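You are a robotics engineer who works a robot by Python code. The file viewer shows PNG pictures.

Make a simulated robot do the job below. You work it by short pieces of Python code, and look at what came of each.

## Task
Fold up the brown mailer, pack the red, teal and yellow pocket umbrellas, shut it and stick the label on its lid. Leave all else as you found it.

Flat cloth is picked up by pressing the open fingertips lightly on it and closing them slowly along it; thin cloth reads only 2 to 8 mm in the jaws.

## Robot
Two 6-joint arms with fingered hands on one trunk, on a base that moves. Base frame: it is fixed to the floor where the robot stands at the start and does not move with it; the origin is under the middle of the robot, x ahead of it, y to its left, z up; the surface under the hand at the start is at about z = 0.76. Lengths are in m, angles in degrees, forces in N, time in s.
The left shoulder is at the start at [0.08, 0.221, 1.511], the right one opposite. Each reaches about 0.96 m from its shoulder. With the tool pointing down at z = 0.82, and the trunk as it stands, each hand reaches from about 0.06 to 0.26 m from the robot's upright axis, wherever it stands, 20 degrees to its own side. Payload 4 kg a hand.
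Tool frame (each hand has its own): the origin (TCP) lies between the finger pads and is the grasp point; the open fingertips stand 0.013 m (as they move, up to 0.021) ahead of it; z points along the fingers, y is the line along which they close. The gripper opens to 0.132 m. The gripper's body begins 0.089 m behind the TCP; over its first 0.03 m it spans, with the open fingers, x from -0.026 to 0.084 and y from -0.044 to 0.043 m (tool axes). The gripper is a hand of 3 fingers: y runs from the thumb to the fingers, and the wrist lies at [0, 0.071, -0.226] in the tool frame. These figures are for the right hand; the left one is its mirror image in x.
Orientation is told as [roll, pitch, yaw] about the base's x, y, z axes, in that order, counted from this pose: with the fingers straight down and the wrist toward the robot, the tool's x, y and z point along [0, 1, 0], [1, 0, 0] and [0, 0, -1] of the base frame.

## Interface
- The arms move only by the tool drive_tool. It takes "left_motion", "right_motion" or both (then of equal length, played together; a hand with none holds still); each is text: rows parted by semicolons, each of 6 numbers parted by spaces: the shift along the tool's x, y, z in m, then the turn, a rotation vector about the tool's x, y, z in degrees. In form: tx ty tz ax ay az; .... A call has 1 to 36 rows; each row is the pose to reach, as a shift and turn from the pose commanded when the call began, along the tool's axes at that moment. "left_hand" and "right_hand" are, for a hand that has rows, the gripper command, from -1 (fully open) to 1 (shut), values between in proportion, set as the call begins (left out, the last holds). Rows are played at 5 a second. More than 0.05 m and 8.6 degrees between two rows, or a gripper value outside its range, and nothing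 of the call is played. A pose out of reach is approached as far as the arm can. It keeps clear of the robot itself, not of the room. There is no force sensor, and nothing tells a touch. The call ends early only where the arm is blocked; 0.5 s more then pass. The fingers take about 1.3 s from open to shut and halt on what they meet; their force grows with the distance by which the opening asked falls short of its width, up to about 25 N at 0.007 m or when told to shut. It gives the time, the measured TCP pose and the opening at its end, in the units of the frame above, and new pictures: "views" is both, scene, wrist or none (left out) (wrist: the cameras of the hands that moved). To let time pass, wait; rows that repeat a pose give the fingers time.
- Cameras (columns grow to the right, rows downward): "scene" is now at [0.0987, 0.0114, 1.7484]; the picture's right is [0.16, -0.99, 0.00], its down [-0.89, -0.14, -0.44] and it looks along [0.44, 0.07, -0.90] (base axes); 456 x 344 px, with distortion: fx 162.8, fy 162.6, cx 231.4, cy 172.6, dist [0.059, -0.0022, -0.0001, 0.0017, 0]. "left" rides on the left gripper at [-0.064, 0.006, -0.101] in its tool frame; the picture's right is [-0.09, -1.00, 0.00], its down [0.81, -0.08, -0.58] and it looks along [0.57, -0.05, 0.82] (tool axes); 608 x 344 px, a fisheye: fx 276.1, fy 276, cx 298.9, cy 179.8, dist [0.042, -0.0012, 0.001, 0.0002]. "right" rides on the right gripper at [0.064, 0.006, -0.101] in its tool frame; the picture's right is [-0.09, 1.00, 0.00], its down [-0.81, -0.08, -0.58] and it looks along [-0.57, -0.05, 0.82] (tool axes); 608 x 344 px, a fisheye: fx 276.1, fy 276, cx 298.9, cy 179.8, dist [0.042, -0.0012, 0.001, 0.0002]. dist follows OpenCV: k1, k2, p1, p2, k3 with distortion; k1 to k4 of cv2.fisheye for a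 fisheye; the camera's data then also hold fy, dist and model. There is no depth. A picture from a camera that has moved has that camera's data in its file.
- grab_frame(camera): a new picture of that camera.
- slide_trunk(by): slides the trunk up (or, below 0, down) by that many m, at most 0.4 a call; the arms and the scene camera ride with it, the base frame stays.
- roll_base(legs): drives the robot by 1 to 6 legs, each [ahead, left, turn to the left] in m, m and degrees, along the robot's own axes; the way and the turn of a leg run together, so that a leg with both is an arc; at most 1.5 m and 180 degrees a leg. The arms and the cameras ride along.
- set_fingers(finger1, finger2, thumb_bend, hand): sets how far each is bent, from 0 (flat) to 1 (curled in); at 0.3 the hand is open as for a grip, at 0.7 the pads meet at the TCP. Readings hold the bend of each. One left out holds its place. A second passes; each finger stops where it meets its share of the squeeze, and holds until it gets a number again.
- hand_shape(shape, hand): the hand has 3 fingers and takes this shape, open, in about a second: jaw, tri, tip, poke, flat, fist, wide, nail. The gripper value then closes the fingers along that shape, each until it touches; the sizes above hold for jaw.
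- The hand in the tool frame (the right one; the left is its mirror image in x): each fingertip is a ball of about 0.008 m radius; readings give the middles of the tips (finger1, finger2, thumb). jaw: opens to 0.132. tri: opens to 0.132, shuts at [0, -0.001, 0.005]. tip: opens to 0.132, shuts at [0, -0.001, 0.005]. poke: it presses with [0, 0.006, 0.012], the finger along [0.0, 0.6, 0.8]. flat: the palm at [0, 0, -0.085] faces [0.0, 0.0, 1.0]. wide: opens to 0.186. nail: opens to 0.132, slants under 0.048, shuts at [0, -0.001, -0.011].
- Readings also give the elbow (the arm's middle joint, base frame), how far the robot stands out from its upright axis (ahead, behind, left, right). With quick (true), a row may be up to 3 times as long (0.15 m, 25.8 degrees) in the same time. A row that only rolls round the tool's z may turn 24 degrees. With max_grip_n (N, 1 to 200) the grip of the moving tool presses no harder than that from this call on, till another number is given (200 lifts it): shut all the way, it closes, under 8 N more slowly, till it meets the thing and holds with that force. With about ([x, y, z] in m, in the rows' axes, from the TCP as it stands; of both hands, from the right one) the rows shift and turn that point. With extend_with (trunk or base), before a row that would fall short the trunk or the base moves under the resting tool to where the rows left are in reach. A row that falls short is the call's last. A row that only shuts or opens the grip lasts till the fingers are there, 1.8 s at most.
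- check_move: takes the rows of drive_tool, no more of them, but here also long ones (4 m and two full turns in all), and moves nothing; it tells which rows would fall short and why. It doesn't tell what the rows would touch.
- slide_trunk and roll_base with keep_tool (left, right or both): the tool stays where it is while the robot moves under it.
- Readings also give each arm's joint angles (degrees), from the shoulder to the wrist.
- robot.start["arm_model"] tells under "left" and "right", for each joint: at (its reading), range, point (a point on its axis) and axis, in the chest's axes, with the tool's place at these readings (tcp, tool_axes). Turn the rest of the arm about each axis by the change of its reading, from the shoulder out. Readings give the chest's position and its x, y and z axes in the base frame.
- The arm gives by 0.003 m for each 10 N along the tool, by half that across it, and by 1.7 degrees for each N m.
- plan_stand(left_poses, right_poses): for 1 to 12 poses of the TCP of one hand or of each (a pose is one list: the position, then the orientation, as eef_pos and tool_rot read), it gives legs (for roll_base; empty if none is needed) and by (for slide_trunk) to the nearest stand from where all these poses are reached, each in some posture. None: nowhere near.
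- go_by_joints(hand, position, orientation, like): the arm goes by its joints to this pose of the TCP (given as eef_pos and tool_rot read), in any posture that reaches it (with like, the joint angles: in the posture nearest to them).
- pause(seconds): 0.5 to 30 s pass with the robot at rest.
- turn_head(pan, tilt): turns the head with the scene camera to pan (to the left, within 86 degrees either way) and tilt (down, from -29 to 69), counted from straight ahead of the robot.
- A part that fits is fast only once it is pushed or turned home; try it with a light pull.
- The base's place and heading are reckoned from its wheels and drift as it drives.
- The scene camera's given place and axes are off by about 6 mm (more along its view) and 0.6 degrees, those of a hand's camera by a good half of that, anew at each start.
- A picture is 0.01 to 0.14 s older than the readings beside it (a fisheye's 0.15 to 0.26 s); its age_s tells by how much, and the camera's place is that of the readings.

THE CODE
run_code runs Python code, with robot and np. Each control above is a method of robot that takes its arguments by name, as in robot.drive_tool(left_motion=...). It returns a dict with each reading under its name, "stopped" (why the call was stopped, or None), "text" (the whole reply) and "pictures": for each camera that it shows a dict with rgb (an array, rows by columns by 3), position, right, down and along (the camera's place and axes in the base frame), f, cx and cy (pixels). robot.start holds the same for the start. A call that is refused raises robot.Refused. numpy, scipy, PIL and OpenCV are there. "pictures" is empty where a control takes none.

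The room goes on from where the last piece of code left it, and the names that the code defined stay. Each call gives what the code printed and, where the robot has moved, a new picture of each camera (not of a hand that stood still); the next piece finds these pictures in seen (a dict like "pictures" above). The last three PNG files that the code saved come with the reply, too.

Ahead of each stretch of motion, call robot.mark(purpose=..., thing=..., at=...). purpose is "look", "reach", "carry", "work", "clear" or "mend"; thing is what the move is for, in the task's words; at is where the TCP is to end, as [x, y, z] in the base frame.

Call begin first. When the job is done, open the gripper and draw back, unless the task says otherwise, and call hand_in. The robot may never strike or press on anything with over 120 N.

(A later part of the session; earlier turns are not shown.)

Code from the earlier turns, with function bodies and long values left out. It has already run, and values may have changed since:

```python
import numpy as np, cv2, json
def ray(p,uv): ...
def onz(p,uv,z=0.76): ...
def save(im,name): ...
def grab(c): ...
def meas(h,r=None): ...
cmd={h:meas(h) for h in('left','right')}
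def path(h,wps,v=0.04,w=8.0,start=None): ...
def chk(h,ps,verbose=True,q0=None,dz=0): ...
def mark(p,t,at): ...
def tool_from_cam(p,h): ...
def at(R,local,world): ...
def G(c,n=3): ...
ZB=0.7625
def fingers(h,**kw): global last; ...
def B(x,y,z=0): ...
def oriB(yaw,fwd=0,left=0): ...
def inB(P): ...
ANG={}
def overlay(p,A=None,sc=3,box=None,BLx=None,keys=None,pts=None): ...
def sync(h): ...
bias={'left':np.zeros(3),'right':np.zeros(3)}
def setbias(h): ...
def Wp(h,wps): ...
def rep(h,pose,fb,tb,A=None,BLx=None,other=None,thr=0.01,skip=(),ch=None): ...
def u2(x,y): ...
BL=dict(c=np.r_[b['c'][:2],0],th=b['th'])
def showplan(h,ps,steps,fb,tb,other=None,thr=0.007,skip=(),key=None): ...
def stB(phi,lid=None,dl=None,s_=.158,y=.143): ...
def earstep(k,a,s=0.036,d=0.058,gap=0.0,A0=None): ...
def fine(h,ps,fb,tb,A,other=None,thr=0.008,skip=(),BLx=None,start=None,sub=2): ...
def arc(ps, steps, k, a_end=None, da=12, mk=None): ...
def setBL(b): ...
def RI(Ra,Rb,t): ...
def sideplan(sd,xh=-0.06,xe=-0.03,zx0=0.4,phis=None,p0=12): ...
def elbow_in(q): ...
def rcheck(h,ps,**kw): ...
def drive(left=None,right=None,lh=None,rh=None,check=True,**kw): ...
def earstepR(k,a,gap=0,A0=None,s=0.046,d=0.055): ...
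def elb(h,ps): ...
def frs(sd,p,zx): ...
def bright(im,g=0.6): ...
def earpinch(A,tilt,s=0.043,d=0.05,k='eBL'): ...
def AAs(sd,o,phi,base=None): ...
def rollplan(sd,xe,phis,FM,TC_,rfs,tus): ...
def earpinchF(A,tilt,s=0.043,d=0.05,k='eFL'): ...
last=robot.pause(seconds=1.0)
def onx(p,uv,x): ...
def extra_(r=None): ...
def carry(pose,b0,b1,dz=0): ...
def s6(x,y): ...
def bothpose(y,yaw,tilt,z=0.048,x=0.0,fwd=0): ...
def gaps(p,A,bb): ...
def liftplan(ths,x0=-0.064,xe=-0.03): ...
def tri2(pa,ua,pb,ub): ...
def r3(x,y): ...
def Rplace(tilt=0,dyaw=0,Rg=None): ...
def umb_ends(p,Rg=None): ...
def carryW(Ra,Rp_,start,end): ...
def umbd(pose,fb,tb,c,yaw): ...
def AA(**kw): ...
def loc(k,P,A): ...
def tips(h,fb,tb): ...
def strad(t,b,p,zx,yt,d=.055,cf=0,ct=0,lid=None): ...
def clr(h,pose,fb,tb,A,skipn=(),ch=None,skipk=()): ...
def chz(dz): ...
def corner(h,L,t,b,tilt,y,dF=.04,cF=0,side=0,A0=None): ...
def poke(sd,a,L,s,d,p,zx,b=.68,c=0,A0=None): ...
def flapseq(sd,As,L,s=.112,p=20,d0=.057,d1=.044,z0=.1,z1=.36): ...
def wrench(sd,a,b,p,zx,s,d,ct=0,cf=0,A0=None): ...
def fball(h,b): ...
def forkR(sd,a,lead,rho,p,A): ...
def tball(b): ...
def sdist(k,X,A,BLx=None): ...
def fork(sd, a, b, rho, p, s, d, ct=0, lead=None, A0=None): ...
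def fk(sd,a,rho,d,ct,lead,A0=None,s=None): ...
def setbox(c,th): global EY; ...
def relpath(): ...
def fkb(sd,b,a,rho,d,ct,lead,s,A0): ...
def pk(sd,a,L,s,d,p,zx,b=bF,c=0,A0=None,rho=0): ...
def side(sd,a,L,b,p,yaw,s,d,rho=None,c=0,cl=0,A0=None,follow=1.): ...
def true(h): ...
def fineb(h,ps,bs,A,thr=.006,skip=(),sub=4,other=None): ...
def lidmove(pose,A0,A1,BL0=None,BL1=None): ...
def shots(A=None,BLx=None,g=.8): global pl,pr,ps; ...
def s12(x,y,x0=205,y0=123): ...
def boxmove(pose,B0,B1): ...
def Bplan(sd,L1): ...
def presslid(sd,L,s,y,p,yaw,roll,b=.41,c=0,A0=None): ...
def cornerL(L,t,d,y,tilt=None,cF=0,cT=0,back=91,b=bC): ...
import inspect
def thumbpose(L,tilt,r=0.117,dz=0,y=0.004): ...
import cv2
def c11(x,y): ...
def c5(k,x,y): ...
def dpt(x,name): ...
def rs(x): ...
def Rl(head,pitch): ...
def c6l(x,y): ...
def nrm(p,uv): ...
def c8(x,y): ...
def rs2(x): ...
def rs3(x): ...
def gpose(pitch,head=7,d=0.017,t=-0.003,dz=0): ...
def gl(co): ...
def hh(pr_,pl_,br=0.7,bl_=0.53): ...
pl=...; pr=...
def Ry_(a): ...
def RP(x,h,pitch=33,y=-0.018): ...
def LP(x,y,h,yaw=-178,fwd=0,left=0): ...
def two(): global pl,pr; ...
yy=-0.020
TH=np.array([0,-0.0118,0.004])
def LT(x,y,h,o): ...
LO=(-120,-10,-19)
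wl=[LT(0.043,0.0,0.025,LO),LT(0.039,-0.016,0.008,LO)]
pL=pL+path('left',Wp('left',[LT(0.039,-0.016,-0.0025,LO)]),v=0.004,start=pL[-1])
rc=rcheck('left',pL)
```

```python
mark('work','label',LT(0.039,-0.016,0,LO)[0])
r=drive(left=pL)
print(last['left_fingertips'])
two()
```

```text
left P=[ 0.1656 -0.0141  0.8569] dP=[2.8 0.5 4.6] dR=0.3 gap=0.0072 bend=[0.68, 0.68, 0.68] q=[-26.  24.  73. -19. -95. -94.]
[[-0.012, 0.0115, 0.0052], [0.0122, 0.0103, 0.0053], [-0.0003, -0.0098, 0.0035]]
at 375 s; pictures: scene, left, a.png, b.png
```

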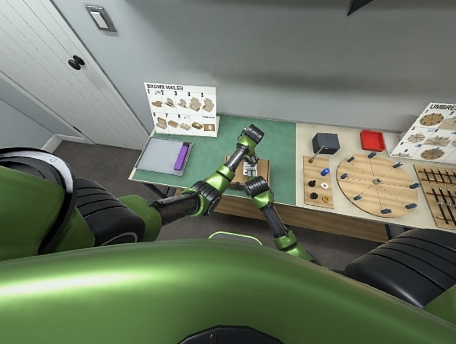

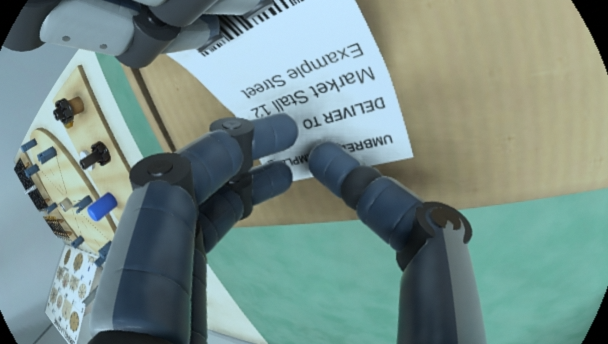

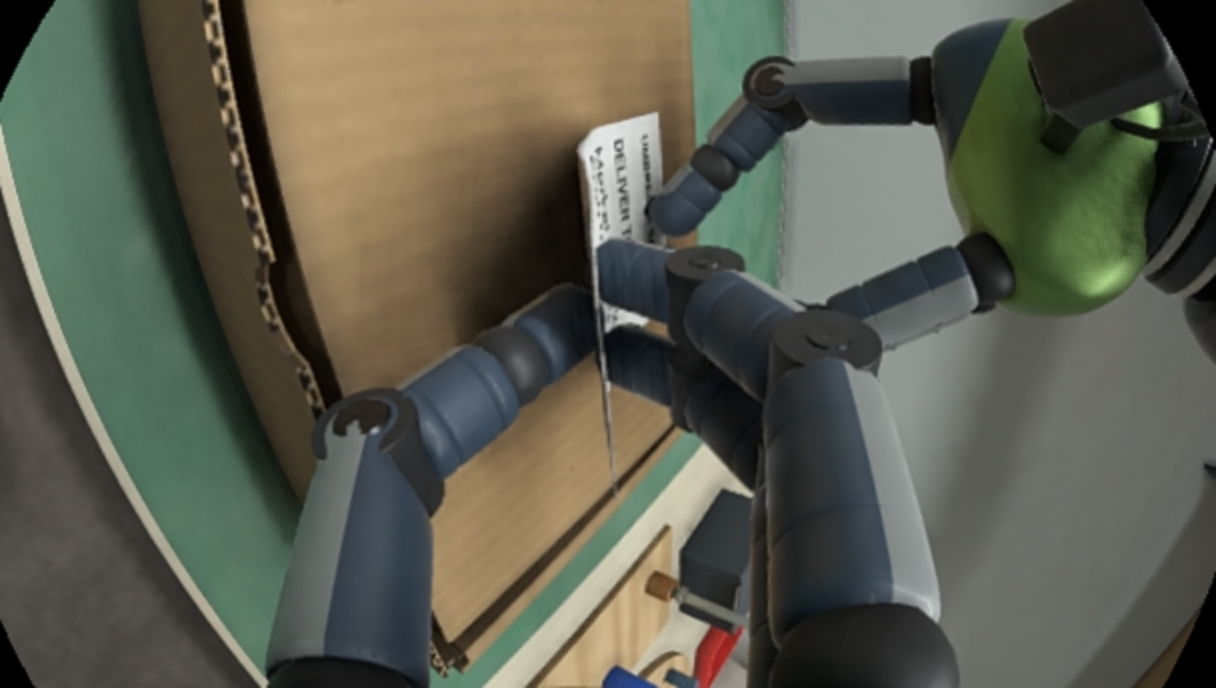

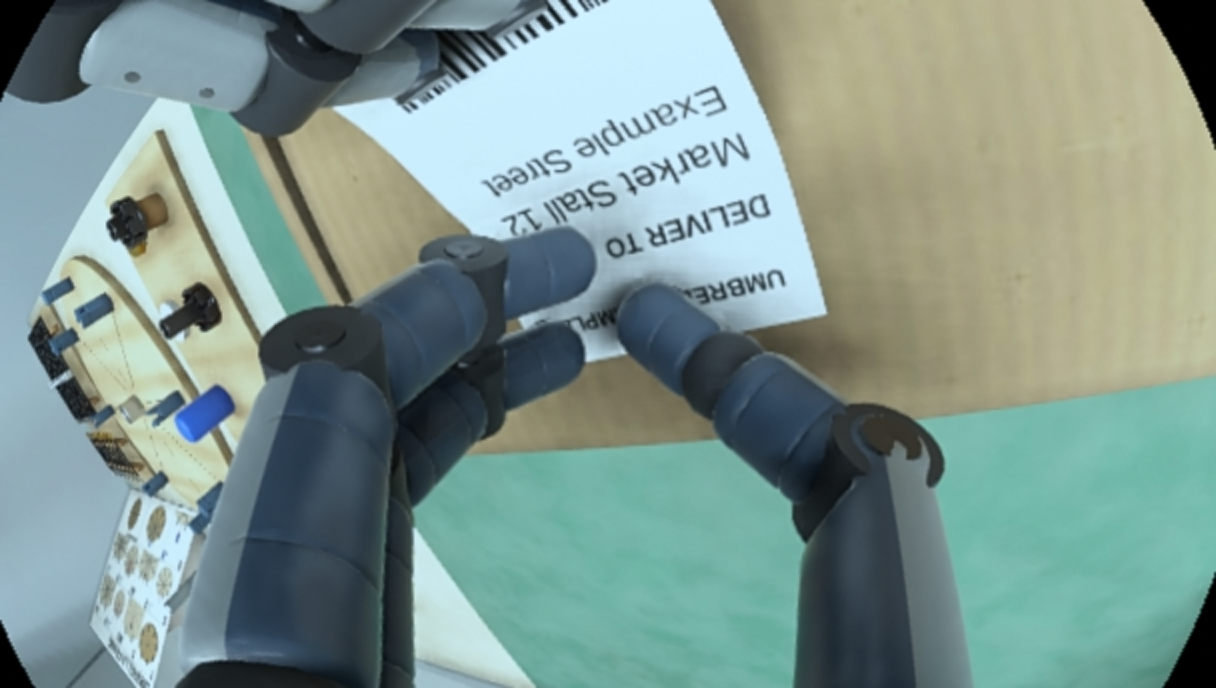

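```python
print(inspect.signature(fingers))
pR=path('right',Wp('right',[RP(-0.060,0.029,34,y=yy),RP(-0.085,0.030,34,y=yy),RP(-0.12,0.045,34,y=yy-0.01)]),v=0.012,w=4)
chk('right',pR); elb('right',pR)
for p_ in pR[::2]: print(rep('right',(p_[0]+bias['right'],p_[1]),0.6,0.7,ANG,thr=0.01), hh(p_,true('left'),0.6,0.68))
```

```text
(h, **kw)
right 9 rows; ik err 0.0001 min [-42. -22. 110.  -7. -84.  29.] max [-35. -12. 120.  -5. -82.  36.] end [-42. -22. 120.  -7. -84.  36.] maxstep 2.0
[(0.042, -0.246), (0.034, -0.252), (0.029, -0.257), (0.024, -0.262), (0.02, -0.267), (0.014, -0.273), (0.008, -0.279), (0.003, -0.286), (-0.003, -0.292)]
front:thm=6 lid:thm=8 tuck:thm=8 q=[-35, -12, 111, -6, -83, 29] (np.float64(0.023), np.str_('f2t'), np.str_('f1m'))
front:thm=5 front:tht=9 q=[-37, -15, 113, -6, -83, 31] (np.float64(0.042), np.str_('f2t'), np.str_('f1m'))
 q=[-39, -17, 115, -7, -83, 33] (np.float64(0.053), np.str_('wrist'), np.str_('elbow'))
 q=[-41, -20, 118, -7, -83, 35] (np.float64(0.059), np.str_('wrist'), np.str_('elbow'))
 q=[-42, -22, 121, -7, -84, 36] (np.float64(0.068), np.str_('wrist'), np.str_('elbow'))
at 375 s; pictures: none, as the robot has not moved
```

```python
mark('clear','label',pR[-1][0])
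r=fingers('right',finger1=0.61,finger2=0.61)
print(last['right_bend'],last['right_fingertips'])
r=drive(right=pR)
two()
```

```text
right P=[ 0.0899 -0.0143  0.8693] dP=[-2.1 -0.8  2. ] dR=0.3 gap=0.0125 bend=[0.62, 0.63, 0.7] q=[-34. -12. 110.  -5. -83.  28.] [[0.0118, 0.021, 0.0048], [-0.0121, 0.0205, 0.0037], [-0.0003, -0.0053, 0.0044]] None
[0.62, 0.63, 0.7] [[0.0118, 0.021, 0.0048], [-0.0121, 0.0205, 0.0037], [-0.0003, -0.0053, 0.0044]]
right P=[ 0.0085 -0.0304  0.8847] dP=[-2.3 -1.4  2.8] dR=0.3 gap=0.0136 bend=[0.62, 0.61, 0.7] q=[-42. -23. 121.  -7. -84.  36.]
at 379 s; pictures: scene, right, a.png, b.png
```

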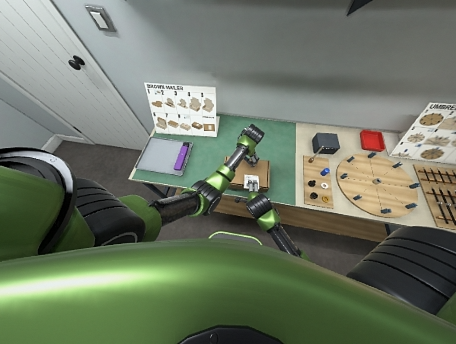

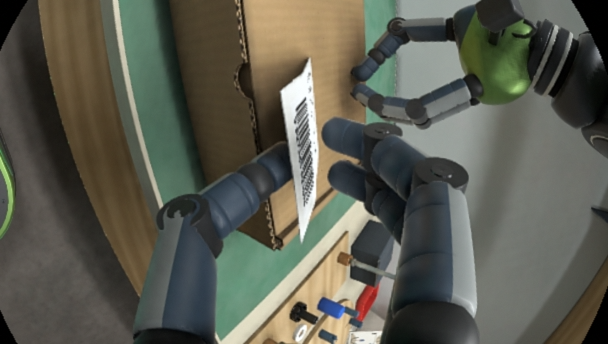

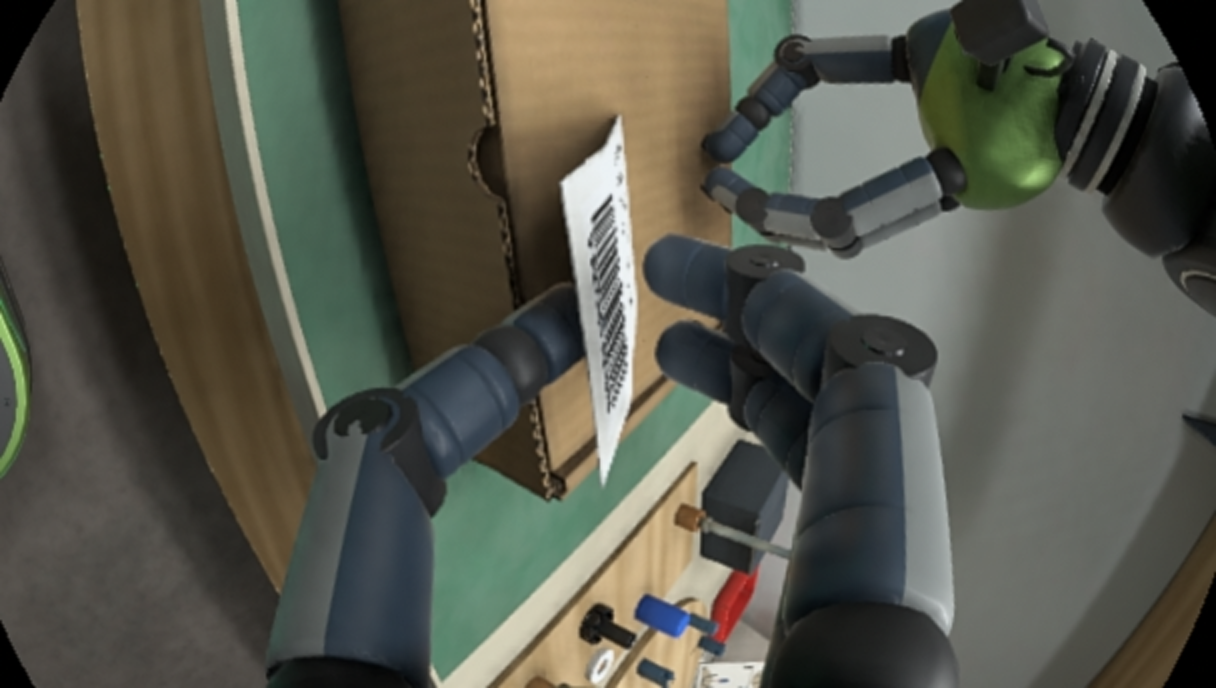

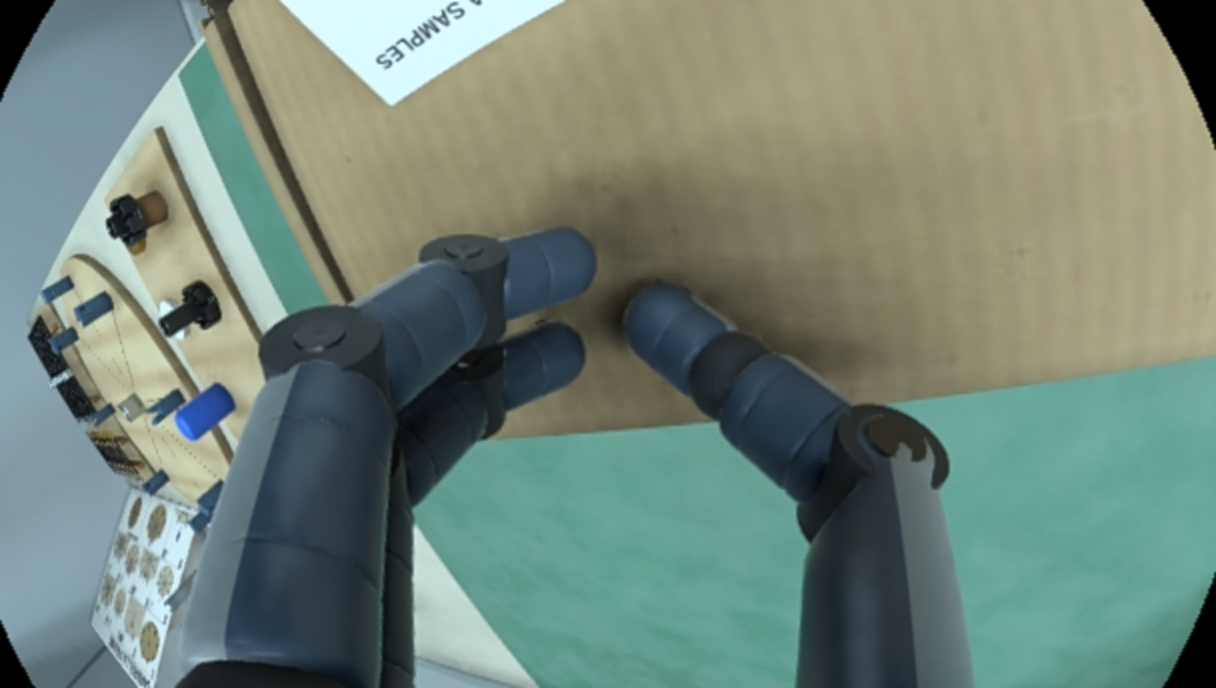

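```python
ps_=G('scene',5)
save(cv2.resize(ps_['rgb'][135:215,205:290],None,fx=12,fy=12,interpolation=cv2.INTER_CUBIC),'a.png')
save(overlay(pr,ANG,sc=2),'b.png')
save(cv2.resize((255*(pr['rgb'][50:260,250:340]/255.)**0.7).astype(np.uint8),None,fx=5,fy=5,interpolation=cv2.INTER_CUBIC),'c.png')
print('far edge',[np.round(inB(onz(pl,u2(*u),ZB+0.078)[0]),4) for u in [(393,106),(565,1),(280,1)]], np.round(inB(onz(pr,u2(619,115),ZB+0.078)[0]),4))
print('lid back edge L',[np.round(inB(onz(pl,u2(*u),ZB+0.079)[0]),4) for u in [(490,440),(715,422),(900,400),(1210,357)]])
print('lid right edge L',[np.round(inB(onz(pl,u2(*u),ZB+0.077)[0]),4) for u in [(228,10),(290,170),(352,300)]])
print('lid back edge R',[np.round(inB(onz(pr,u2(*u),ZB+0.079)[0]),4) for u in [(727,5),(731,240)]])
print(meas('left')[0]-cmd['left'][0]); print(tool_from_cam(grab('left'),'left')[0]-cmd['left'][0], bias['left'], last['left_fingertips'])
```

```text
far edge [array([-0.0281, -0.067 ,  0.078 ]), array([-0.0288, -0.014 ,  0.078 ]), array([-0.0738, -0.0889,  0.078 ])] [-0.0312  0.0074  0.078 ]
lid back edge L [array([ 0.0737, -0.0932,  0.079 ]), array([ 0.0751, -0.0173,  0.079 ]), array([0.0755, 0.029 , 0.079 ]), array([0.0777, 0.1069, 0.079 ])]
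lid right edge L [array([-0.0872, -0.1133,  0.077 ]), array([-0.0311, -0.1183,  0.077 ]), array([ 0.0154, -0.1212,  0.077 ])]
lid back edge R [array([0.0773, 0.055 , 0.079 ]), array([ 0.0743, -0.0746,  0.079 ])]
[ 0.00236203 -0.00070796  0.00678006]
[ 0.00210782 -0.00211308  0.00484823] [2.97433375e-05 2.03757081e-04 1.45706307e-03] [[-0.012, 0.0115, 0.0052], [0.0122, 0.0103, 0.0053], [0.0003, -0.0127, 0.0045]]
at 379 s; pictures: a.png, b.png, c.png
```

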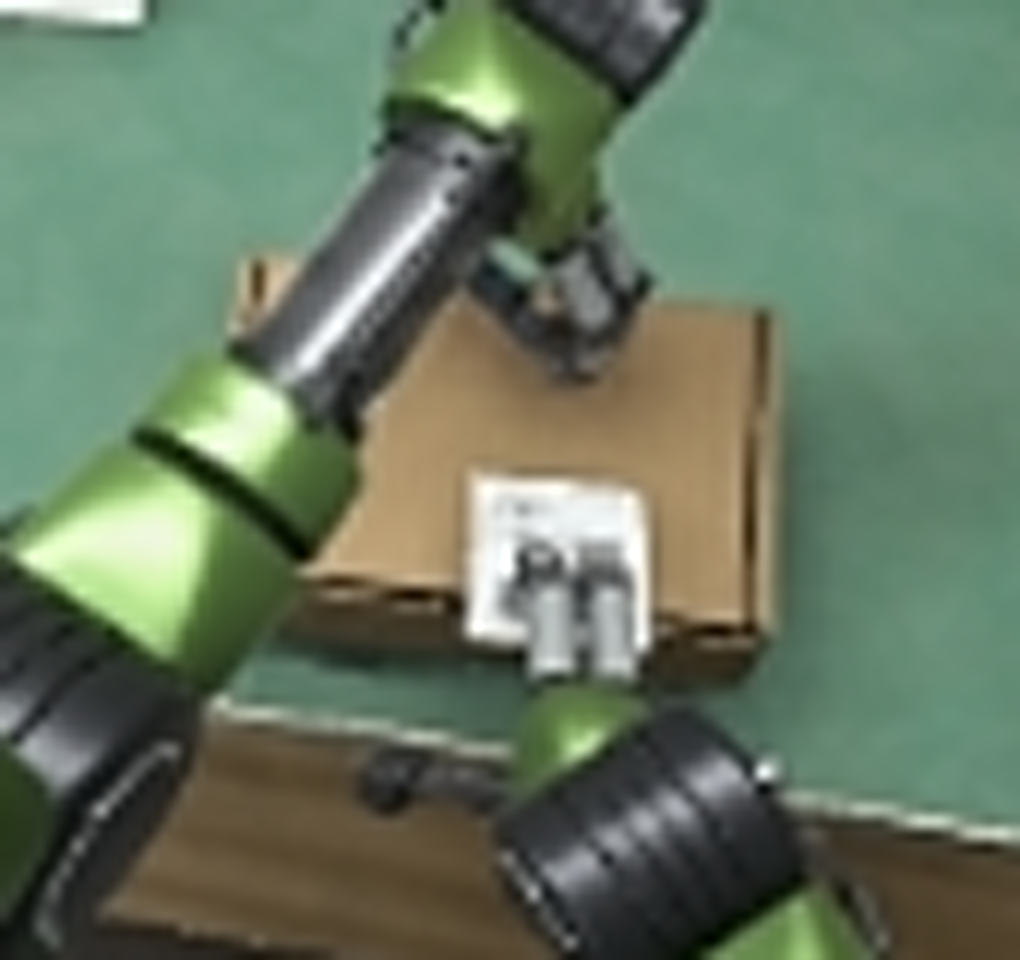

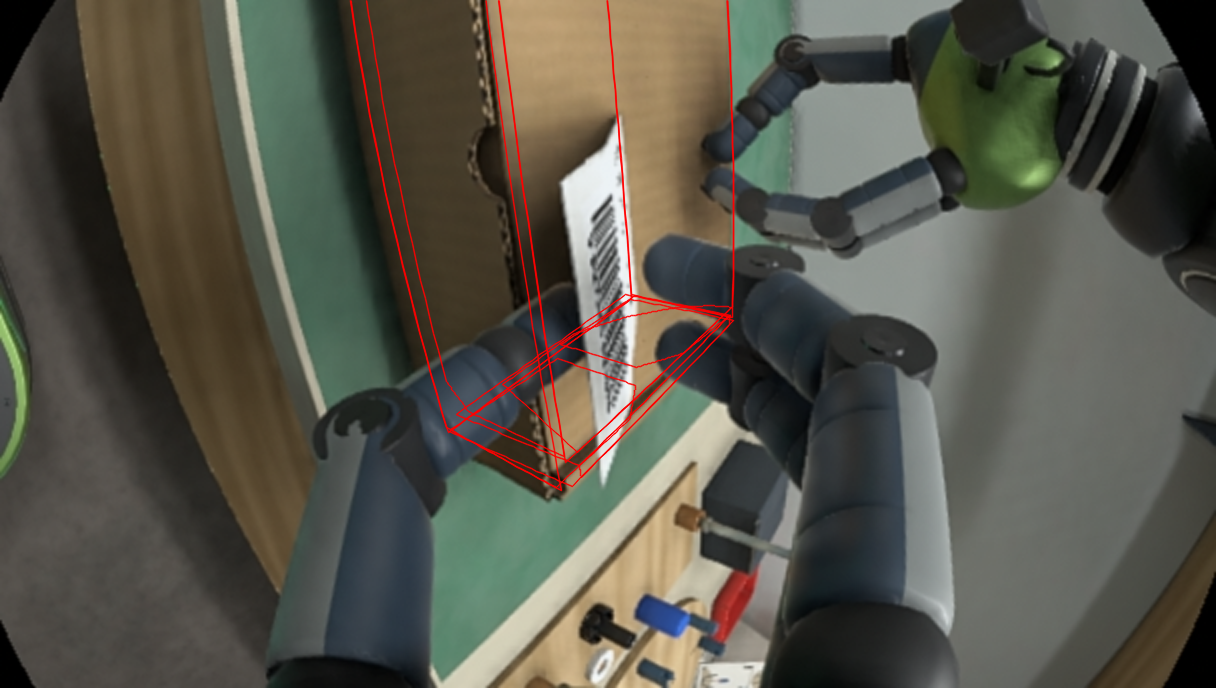

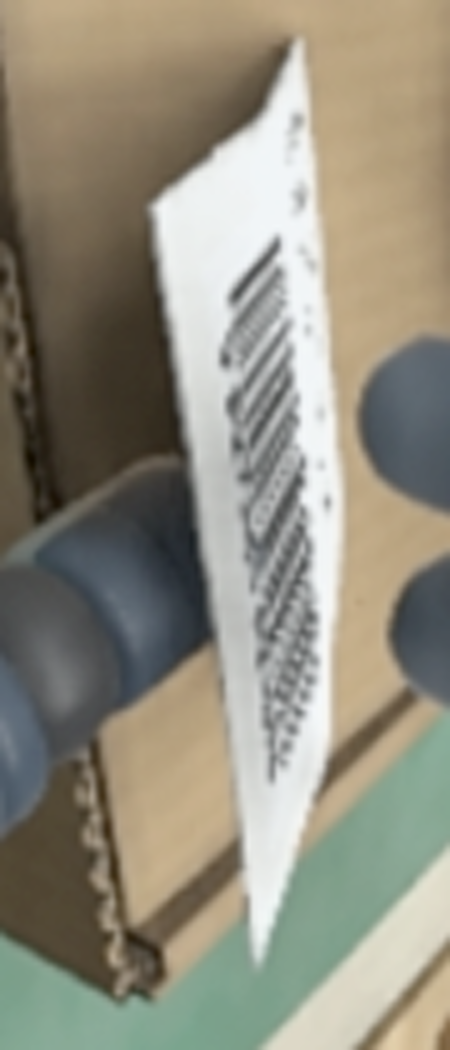

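```python
cN=B(-0.0053,0,0); setbox((cN[0],cN[1]),1.9); print(BL)
def RP(x,h,pitch=33,y=-0.019): return (B(x,y,0.078+h),Rl(1.5,pitch)@Ry_(4.7))
sync('left') if False else None
LO=(-120,-10,-19)
wl=[LT(0.046,-0.012,0.02,LO),LT(0.052,0.075,0.035,LO)]
pL=path('left',Wp('left',wl),v=0.016,w=7)
chk('left',pL); fineb('left',pL,0.68,ANG,thr=0.002)
print([float(hh(true('right'),p_,0.62,0.68)[0]) for p_ in pL])
mark('mend','label',true('right')[0])
r=drive(left=pL,right=[cmd['right']],rh=1.0,max_grip_n=4)
two()
```

```text
{'c': array([0.12220726, 0.00772262, 0.        ]), 'th': 1.9}
left 8 rows; ik err 0.0000 min [ -25.   20.   74.  -19.  -99. -106.] max [-16.  24.  84. -18. -96. -95.] end [ -16.   20.   84.  -18.  -99. -106.] maxstep 2.0
   0 lid:tht=1 [-25, 24, 74, -19, -96, -95] 
   7  [-16, 20, 85, -18, -99, -106] 
[0.067, 0.068, 0.075, 0.082, 0.089, 0.095, 0.101, 0.106]
left P=[0.1675 0.0753 0.8911] dP=[ 0.4 -0.6  1.1] dR=0.2 gap=0.0070 bend=[0.68, 0.68, 0.68] q=[ -16.   20.   86.  -18.  -99. -106.]
right P=[ 0.0088 -0.0306  0.8849] dP=[-2.  -1.6  3. ] dR=0.3 gap=0.0001 bend=[0.7, 0.68, 0.7] q=[-42. -23. 122.  -7. -84.  36.]
at 381 s; pictures: scene, right, left, a.png, b.png
```

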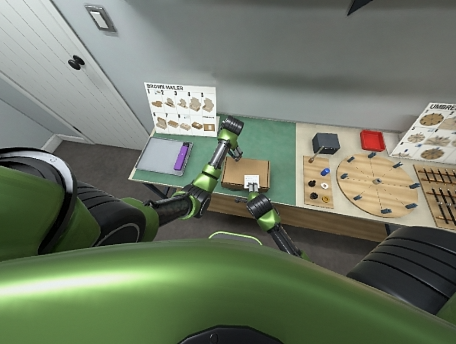

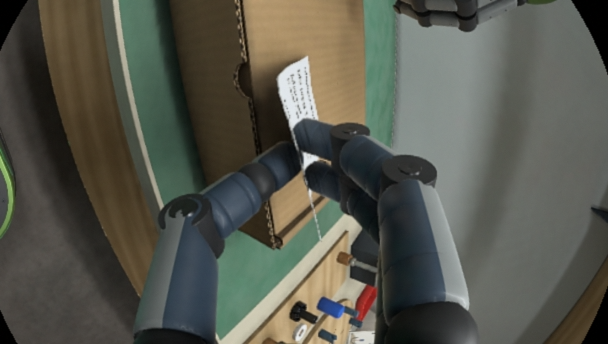

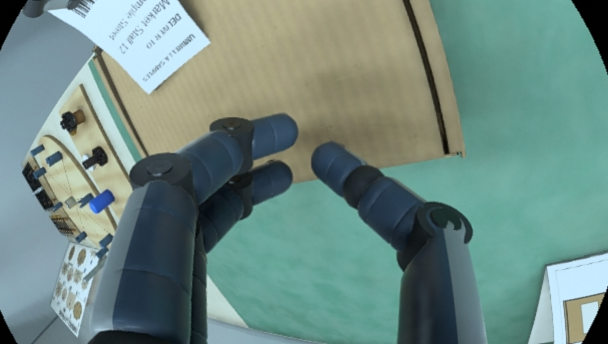

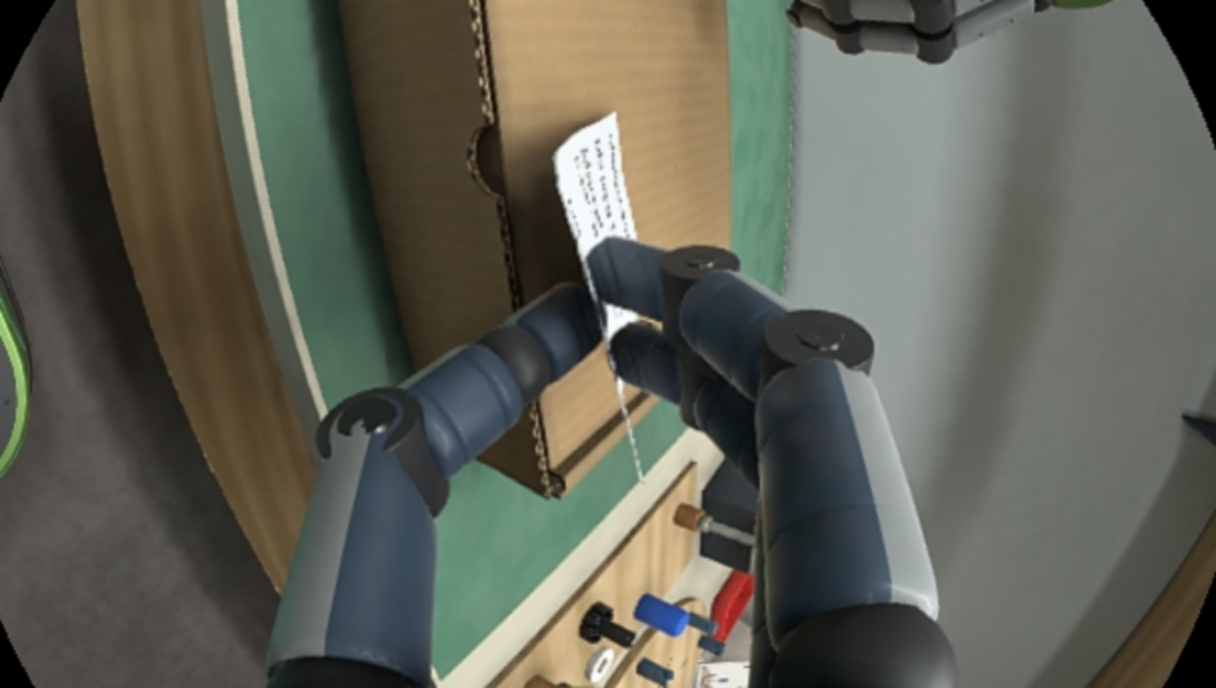

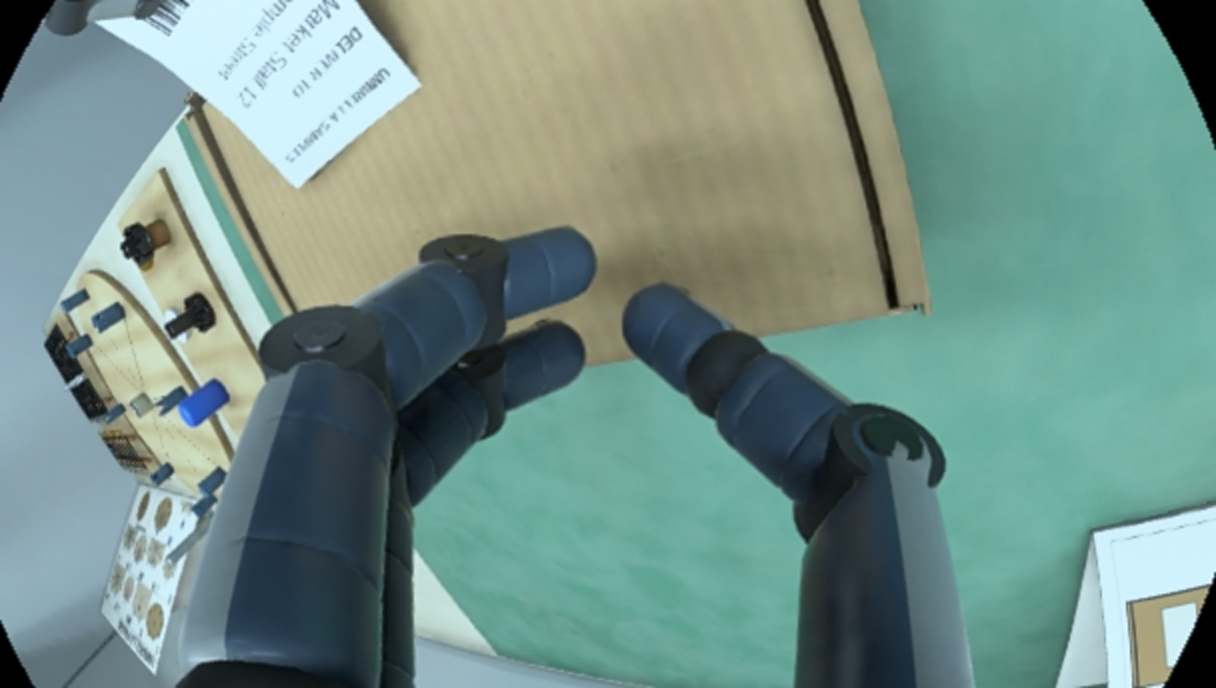

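```python
setbias('left'); setbias('right')
print(inB(true('right')[0]))
wr=[RP(-0.10,0.068,34,y=-0.027),RP(-0.07,0.086,33,y=-0.023),RP(-0.03,0.086),RP(-0.009,0.079)]
pR=path('right',Wp('right',wr),v=0.016,w=4)
chk('right',pR)
print([float(hh(p_,true('left'),0.7,0.68)[0]) for p_ in pR])
mark('mend','label',wr[-1][0])
r=drive(right=pR,rh=1.0,max_grip_n=8)
print(last['right_fingertips'])
two()
```

```text
bias left [0.  0.6 0.1]
bias right [-1.4 -0.6  4. ]
[-0.11398789 -0.0335369   0.12342304]
right 10 rows; ik err 0.0000 min [-42. -21. 113.  -8. -91.  28.] max [-33.  -7. 122.  -6. -86.  37.] end [-33.  -7. 113.  -6. -90.  28.] maxstep 2.0
[0.1, 0.091, 0.087, 0.081, 0.077, 0.073, 0.062, 0.053, 0.047, 0.042]
right P=[ 0.1132 -0.0116  0.9174] dP=[-2.1 -0.6  1.9] dR=0.2 gap=0.0001 bend=[0.7, 0.68, 0.7] q=[-33.  -8. 114.  -6. -90.  28.]
[[0.012, 0.0077, 0.0059], [-0.012, 0.0109, 0.0047], [0.0003, -0.0037, 0.004]]
at 384 s; pictures: scene, right, a.png, b.png
```

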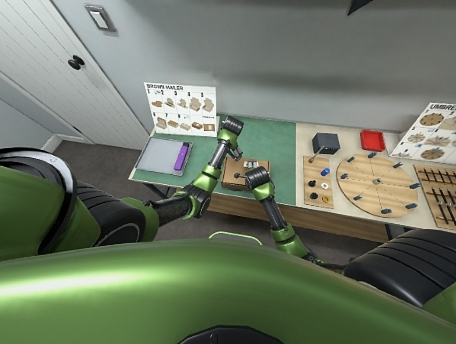

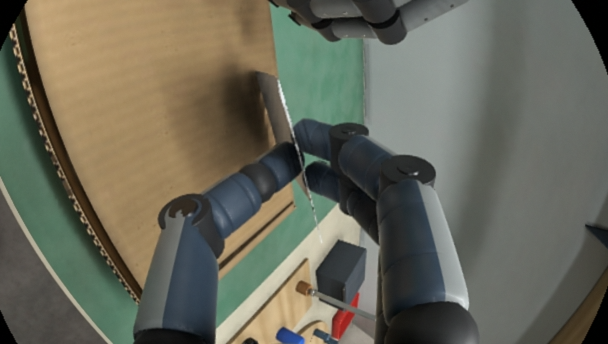

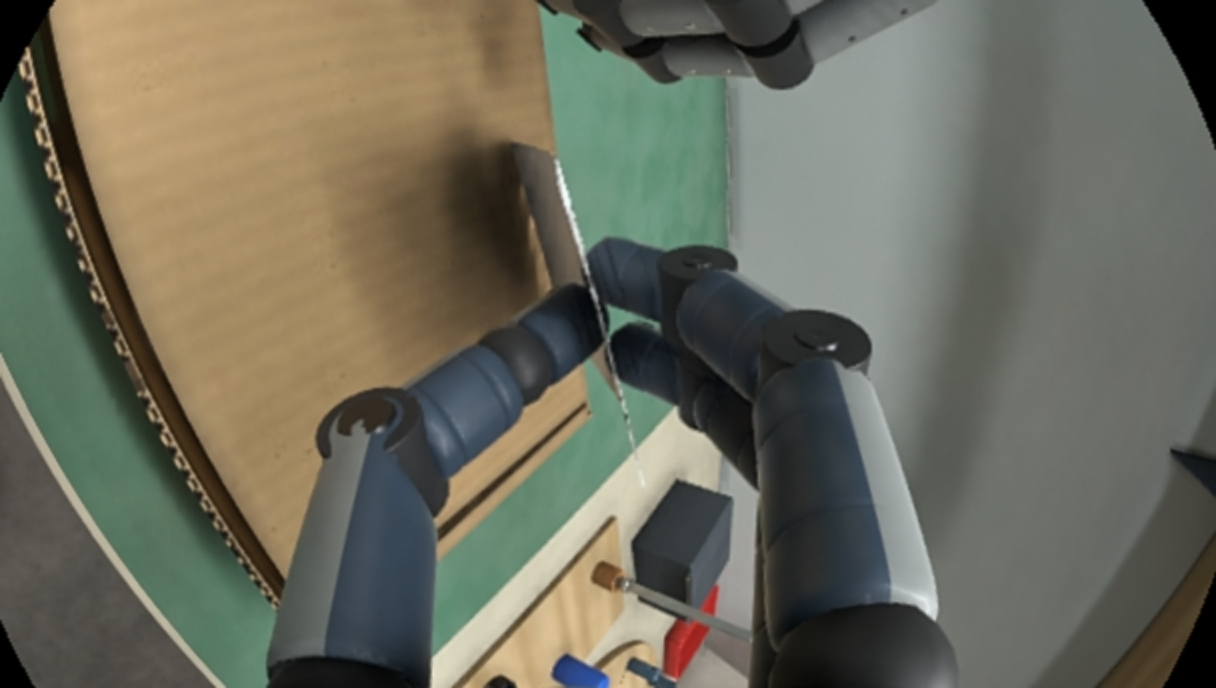

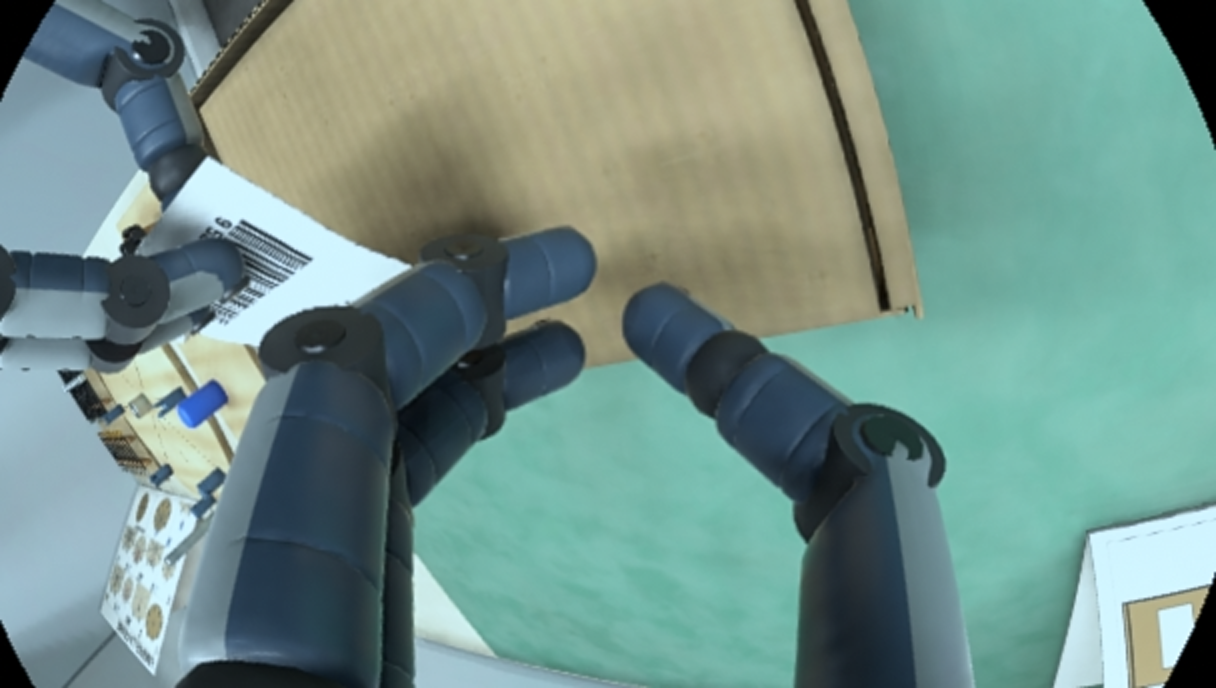

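```python
setbias('right')
Pt,Rt=true('right')
def rdir(p,u): return np.array(ray(p,u2(*u))).reshape(-1,3)[-1]
for a_,b_ in [((590,170),(616,497)),((556,158),(644,487))]:
    n_=np.cross(rdir(pr,a_),rdir(pr,b_)); n_/=np.linalg.norm(n_); print(np.round(Rt.T@n_,3))
X=tri2(pr,u2(556,158),pl,u2(207,156)); print('near-left',np.round(Rt.T@(X[0]-Pt),4),X[1],inB(X[0]))
NL=X[0]
d_=rdir(pr,(644,487)); o_=pr['position']
for s1 in np.arange(0.12,0.15,0.002):
    q_=o_+s1*d_
    if abs(np.linalg.norm(q_-NL)-0.077)<0.002: print('near-right',np.round(Rt.T@(q_-Pt),4),np.round(inB(q_),4),np.linalg.norm(q_-NL))
for z in (0.078,0.081,0.085):
    print(z,np.round(inB(onz(pr,u2(510,141),ZB+z)[0]),4),np.round(inB(onz(pr,u2(553,285),ZB+z)[0]),4))
print('lid back edge', [np.round(inB(onz(pr,u2(*u),ZB+0.079)[0]),4) for u in [(540,15),(554,140),(592,415)]])
print('lid right edge', [np.round(inB(onz(pr,u2(*u),ZB+0.077)[0]),4) for u in [(442,533),(585,402)]])
print('L back', [np.round(inB(onz(pl,u2(*u),ZB+0.079)[0]),4) for u in [(590,367),(760,337),(880,317)]], 'L left', [np.round(inB(onz(pl,u2(*u),ZB+0.078)[0]),4) for u in [(797,5),(881,308)]])
```

```text
bias right [-0.8 -0.6  2.7]
[ 0.02  -0.999 -0.036]
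[-0.134 -0.982 -0.13 ]
near-left [ 0.0428 -0.0011 -0.0102] 0.1 [-0.02016047  0.02285837  0.1622    ]
near-right [-0.0317  0.0103 -0.0208] [-0.0182 -0.0523  0.1742] 0.07614440584463289
near-right [-0.0332  0.0103 -0.0194] [-0.017  -0.0537  0.1734] 0.07743192418539221
near-right [-0.0347  0.0103 -0.0181] [-0.0157 -0.0551  0.1726] 0.07874919189853628
0.078 [0.0583 0.0141 0.078 ] [ 0.0717 -0.0513  0.078 ]
0.081 [0.0551 0.0146 0.081 ] [ 0.0682 -0.0495  0.081 ]
0.085 [0.0509 0.0153 0.085 ] [ 0.0635 -0.0471  0.085 ]
lid back edge [array([0.0842, 0.0617, 0.079 ]), array([0.0836, 0.0099, 0.079 ]), array([ 0.0863, -0.1308,  0.079 ])]
lid right edge [array([-0.019 , -0.1225,  0.077 ]), array([ 0.0844, -0.1219,  0.077 ])]
L back [array([0.0815, 0.0266, 0.079 ]), array([0.0812, 0.0856, 0.079 ]), array([0.0815, 0.1209, 0.079 ])] L left [array([-0.0023,  0.1212,  0.078 ]), array([0.0793, 0.1216, 0.078 ])]
at 384 s; pictures: none, as the robot has not moved
```

```python
et=np.array([0.984,-0.147,0.105]); et/=np.linalg.norm(et)
el=np.array([0,0,1.])-et[2]*et; el/=np.linalg.norm(el)
ML=np.column_stack([et,np.cross(el,et),el])
def RP(x,h,pitch=33,y=-0.019): return (B(x,y,0.078+h),Rl(BL['th'],pitch)@ML.T)
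yy=-0.018
wr=[RP(-0.007,0.076,y=yy),RP(-0.007,0.071,y=yy),RP(-0.017,0.06,y=yy),RP(-0.0245,0.05,y=yy),RP(-0.029,0.04,y=yy),RP(-0.031,0.034,34,y=yy)]
pR=path('right',Wp('right',wr[:1]),v=0.007,w=3.5)
pR=pR+path('right',Wp('right',wr[1:]),v=0.007,w=4,start=pR[-1])
chk('right',pR); fineb('right',pR,0.7,ANG,thr=0.012)
print([float(hh(p_,true('left'),0.7,0.68)[0]) for p_ in pR])
mark('carry','label',wr[-1][0])
r=drive(right=pR)
two()
```

```text
right 12 rows; ik err 0.0001 min [-33. -12. 110.  -4. -88.  29.] max [-31.  -8. 114.   1. -79.  33.] end [-32. -12. 110.   1. -80.  33.] maxstep 2.0
   11 front:thp=10 [-32, -12, 111, 1, -80, 32] 
[0.042, 0.043, 0.044, 0.044, 0.046, 0.048, 0.05, 0.053, 0.056, 0.058, 0.061, 0.063]
right P=[ 0.0909 -0.011   0.8735] dP=[-1.8 -0.4  1.7] dR=0.4 gap=0.0001 bend=[0.7, 0.68, 0.7] q=[-32. -12. 111.   1. -80.  32.]
at 387 s; pictures: scene, right, a.png, b.png
```

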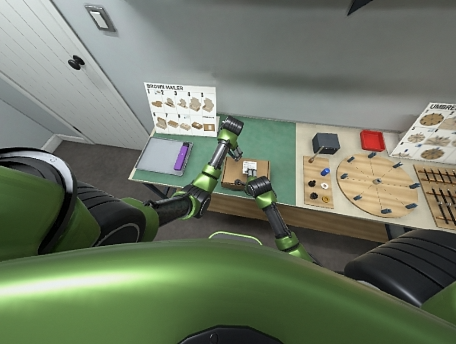

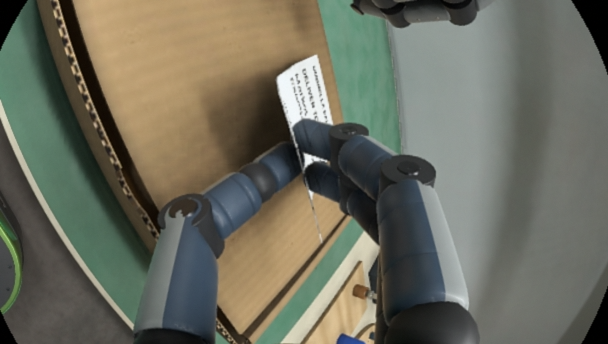

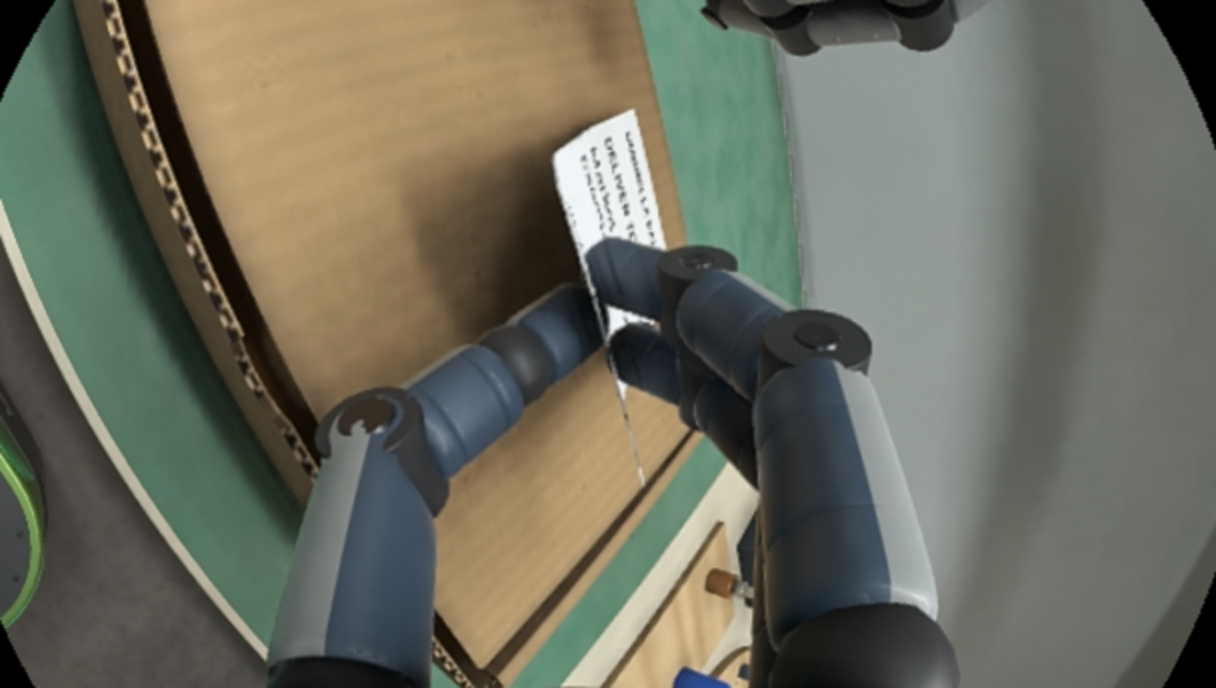

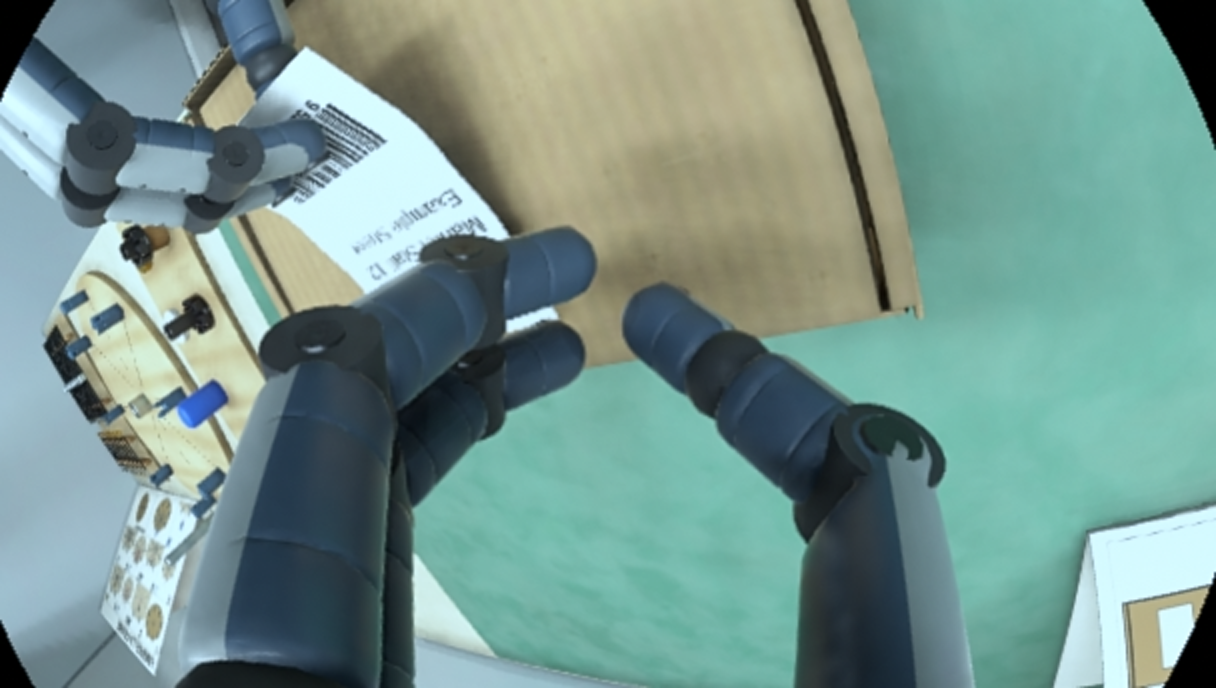

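```python
setbias('right'); setbias('left')
print('far R',[np.round(inB(onz(pr,u2(*u),ZB+0.078)[0]),4) for u in [(634,110),(666,247),(590,128)]], 'back',[np.round(inB(onz(pr,u2(*u),ZB+0.079)[0]),4) for u in [(636,5),(662,130),(687,240)]])
print('far L',[np.round(inB(onz(pl,u2(*u),ZB+0.078)[0]),4) for u in [(559,319),(508,333),(510,235)]])
print(inB(true('right')[0]))
for o in [(-120,-10,-19),(-105,-15,-18),(-95,-18,-18),(-105,-22,-14),(-90,-10,-20)]:
  for x in (0.048,0.03,0.015):
    lp=LT(x,-0.014,0,o)
    print(o,x,[str(s) for s in hh(true('right'),lp,0.7,0.68)],[str(s) for s in hh(true('right'),lp,0.58,0.68)],[np.round(inB(lp[0]+lp[1]@np.array(t))[2],3).tolist() for t in tips('left',.68,.68)],rep('left',lp,0.68,0.68,ANG,thr=-0.001))
```

```text
bias right [-0.8 -0.7  4.1]
bias left [ 0.2  0.8 -0. ]
far R [array([0.0625, 0.0219, 0.078 ]), array([ 0.0637, -0.0338,  0.078 ]), array([0.0339, 0.0207, 0.078 ])] back [array([0.0797, 0.0616, 0.079 ]), array([0.0775, 0.0111, 0.079 ]), array([ 0.0795, -0.0366,  0.079 ])]
far L [array([0.0624, 0.0225, 0.078 ]), array([ 0.0632, -0.0002,  0.078 ]), array([0.0305, 0.019 , 0.078 ])]
[-0.03096672 -0.01810261  0.11339937]
(-120, -10, -19) 0.048 ['0.025', 'f2m', 'f1p'] ['0.013', 'f2t', 'f1m'] [0.093, 0.094, 0.086]  q=[-25, 24, 73, -19, -94, -95]
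(-120, -10, -19) 0.03 ['0.007', 'f2m', 'f1p'] ['-0.004', 'f2t', 'f1m'] [0.093, 0.093, 0.086]  q=[-26, 21, 77, -19, -96, -95]
(-120, -10, -19) 0.015 ['-0.007', 'f2m', 'f1m'] ['-0.015', 'f2m', 'f1p'] [0.093, 0.093, 0.085]  q=[-27, 19, 80, -19, -97, -94]
(-105, -15, -18) 0.048 ['0.038', 'f2t', 'f1m'] ['0.028', 'f2t', 'f1m'] [0.095, 0.091, 0.086]  q=[-25, 32, 59, -17, -103, -85]
(-105, -15, -18) 0.03 ['0.021', 'f2t', 'f1m'] ['0.011', 'f2t', 'f1m'] [0.095, 0.091, 0.086]  q=[-26, 29, 64, -17, -105, -84]
(-105, -15, -18) 0.015 ['0.007', 'f2t', 'f1m'] ['-0.0', 'f2t', 'f1m'] [0.095, 0.091, 0.085]  q=[-26, 26, 68, -17, -107, -84]
(-95, -18, -18) 0.048 ['0.043', 'f1p', 'cam'] ['0.037', 'f2t', 'f1m'] [0.096, 0.089, 0.086]  q=[-24, 38, 48, -15, -107, -77]
(-95, -18, -18) 0.03 ['0.028', 'f2t', 'f1t'] ['0.021', 'f2t', 'f1m'] [0.096, 0.089, 0.086]  q=[-25, 34, 55, -15, -109, -77]
(-95, -18, -18) 0.015 ['0.014', 'f2t', 'f1t'] ['0.008', 'f2t', 'f1m'] [0.095, 0.089, 0.085]  q=[-25, 31, 60, -15, -111, -77]
(-105, -22, -14) 0.048 ['0.041', 'f2t', 'f1t'] ['0.032', 'f2t', 'f1m'] [0.096, 0.089, 0.086]  q=[-25, 40, 44, -18, -103, -86]
(-105, -22, -14) 0.03 ['0.024', 'f2t', 'f1t'] ['0.016', 'f2t', 'f1m'] [0.096, 0.089, 0.086]  q=[-26, 36, 51, -18, -106, -86]
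(-105, -22, -14) 0.015 ['0.01', 'f2t', 'f1t'] ['0.004', 'f2t', 'f1m'] [0.095, 0.088, 0.085]  q=[-26, 33, 56, -18, -109, -86]
(-90, -10, -20) 0.048 ['0.027', 'f1p', 'cam'] ['0.024', 'f1p', 'cam'] [0.095, 0.091, 0.086]  q=[-24, 32, 60, -15, -108, -71]
(-90, -10, -20) 0.03 ['0.016', 'f1p', 'cam'] ['0.013', 'f1p', 'cam'] [0.095, 0.09, 0.086]  q=[-25, 29, 65, -15, -110, -70]
(-90, -10, -20) 0.015 ['0.011', 'f1p', 'cam'] ['0.007', 'f1p', 'cam'] [0.094, 0.09, 0.085]  q=[-26, 26, 69, -15, -111, -70]
at 387 s; pictures: none, as the robot has not moved
```

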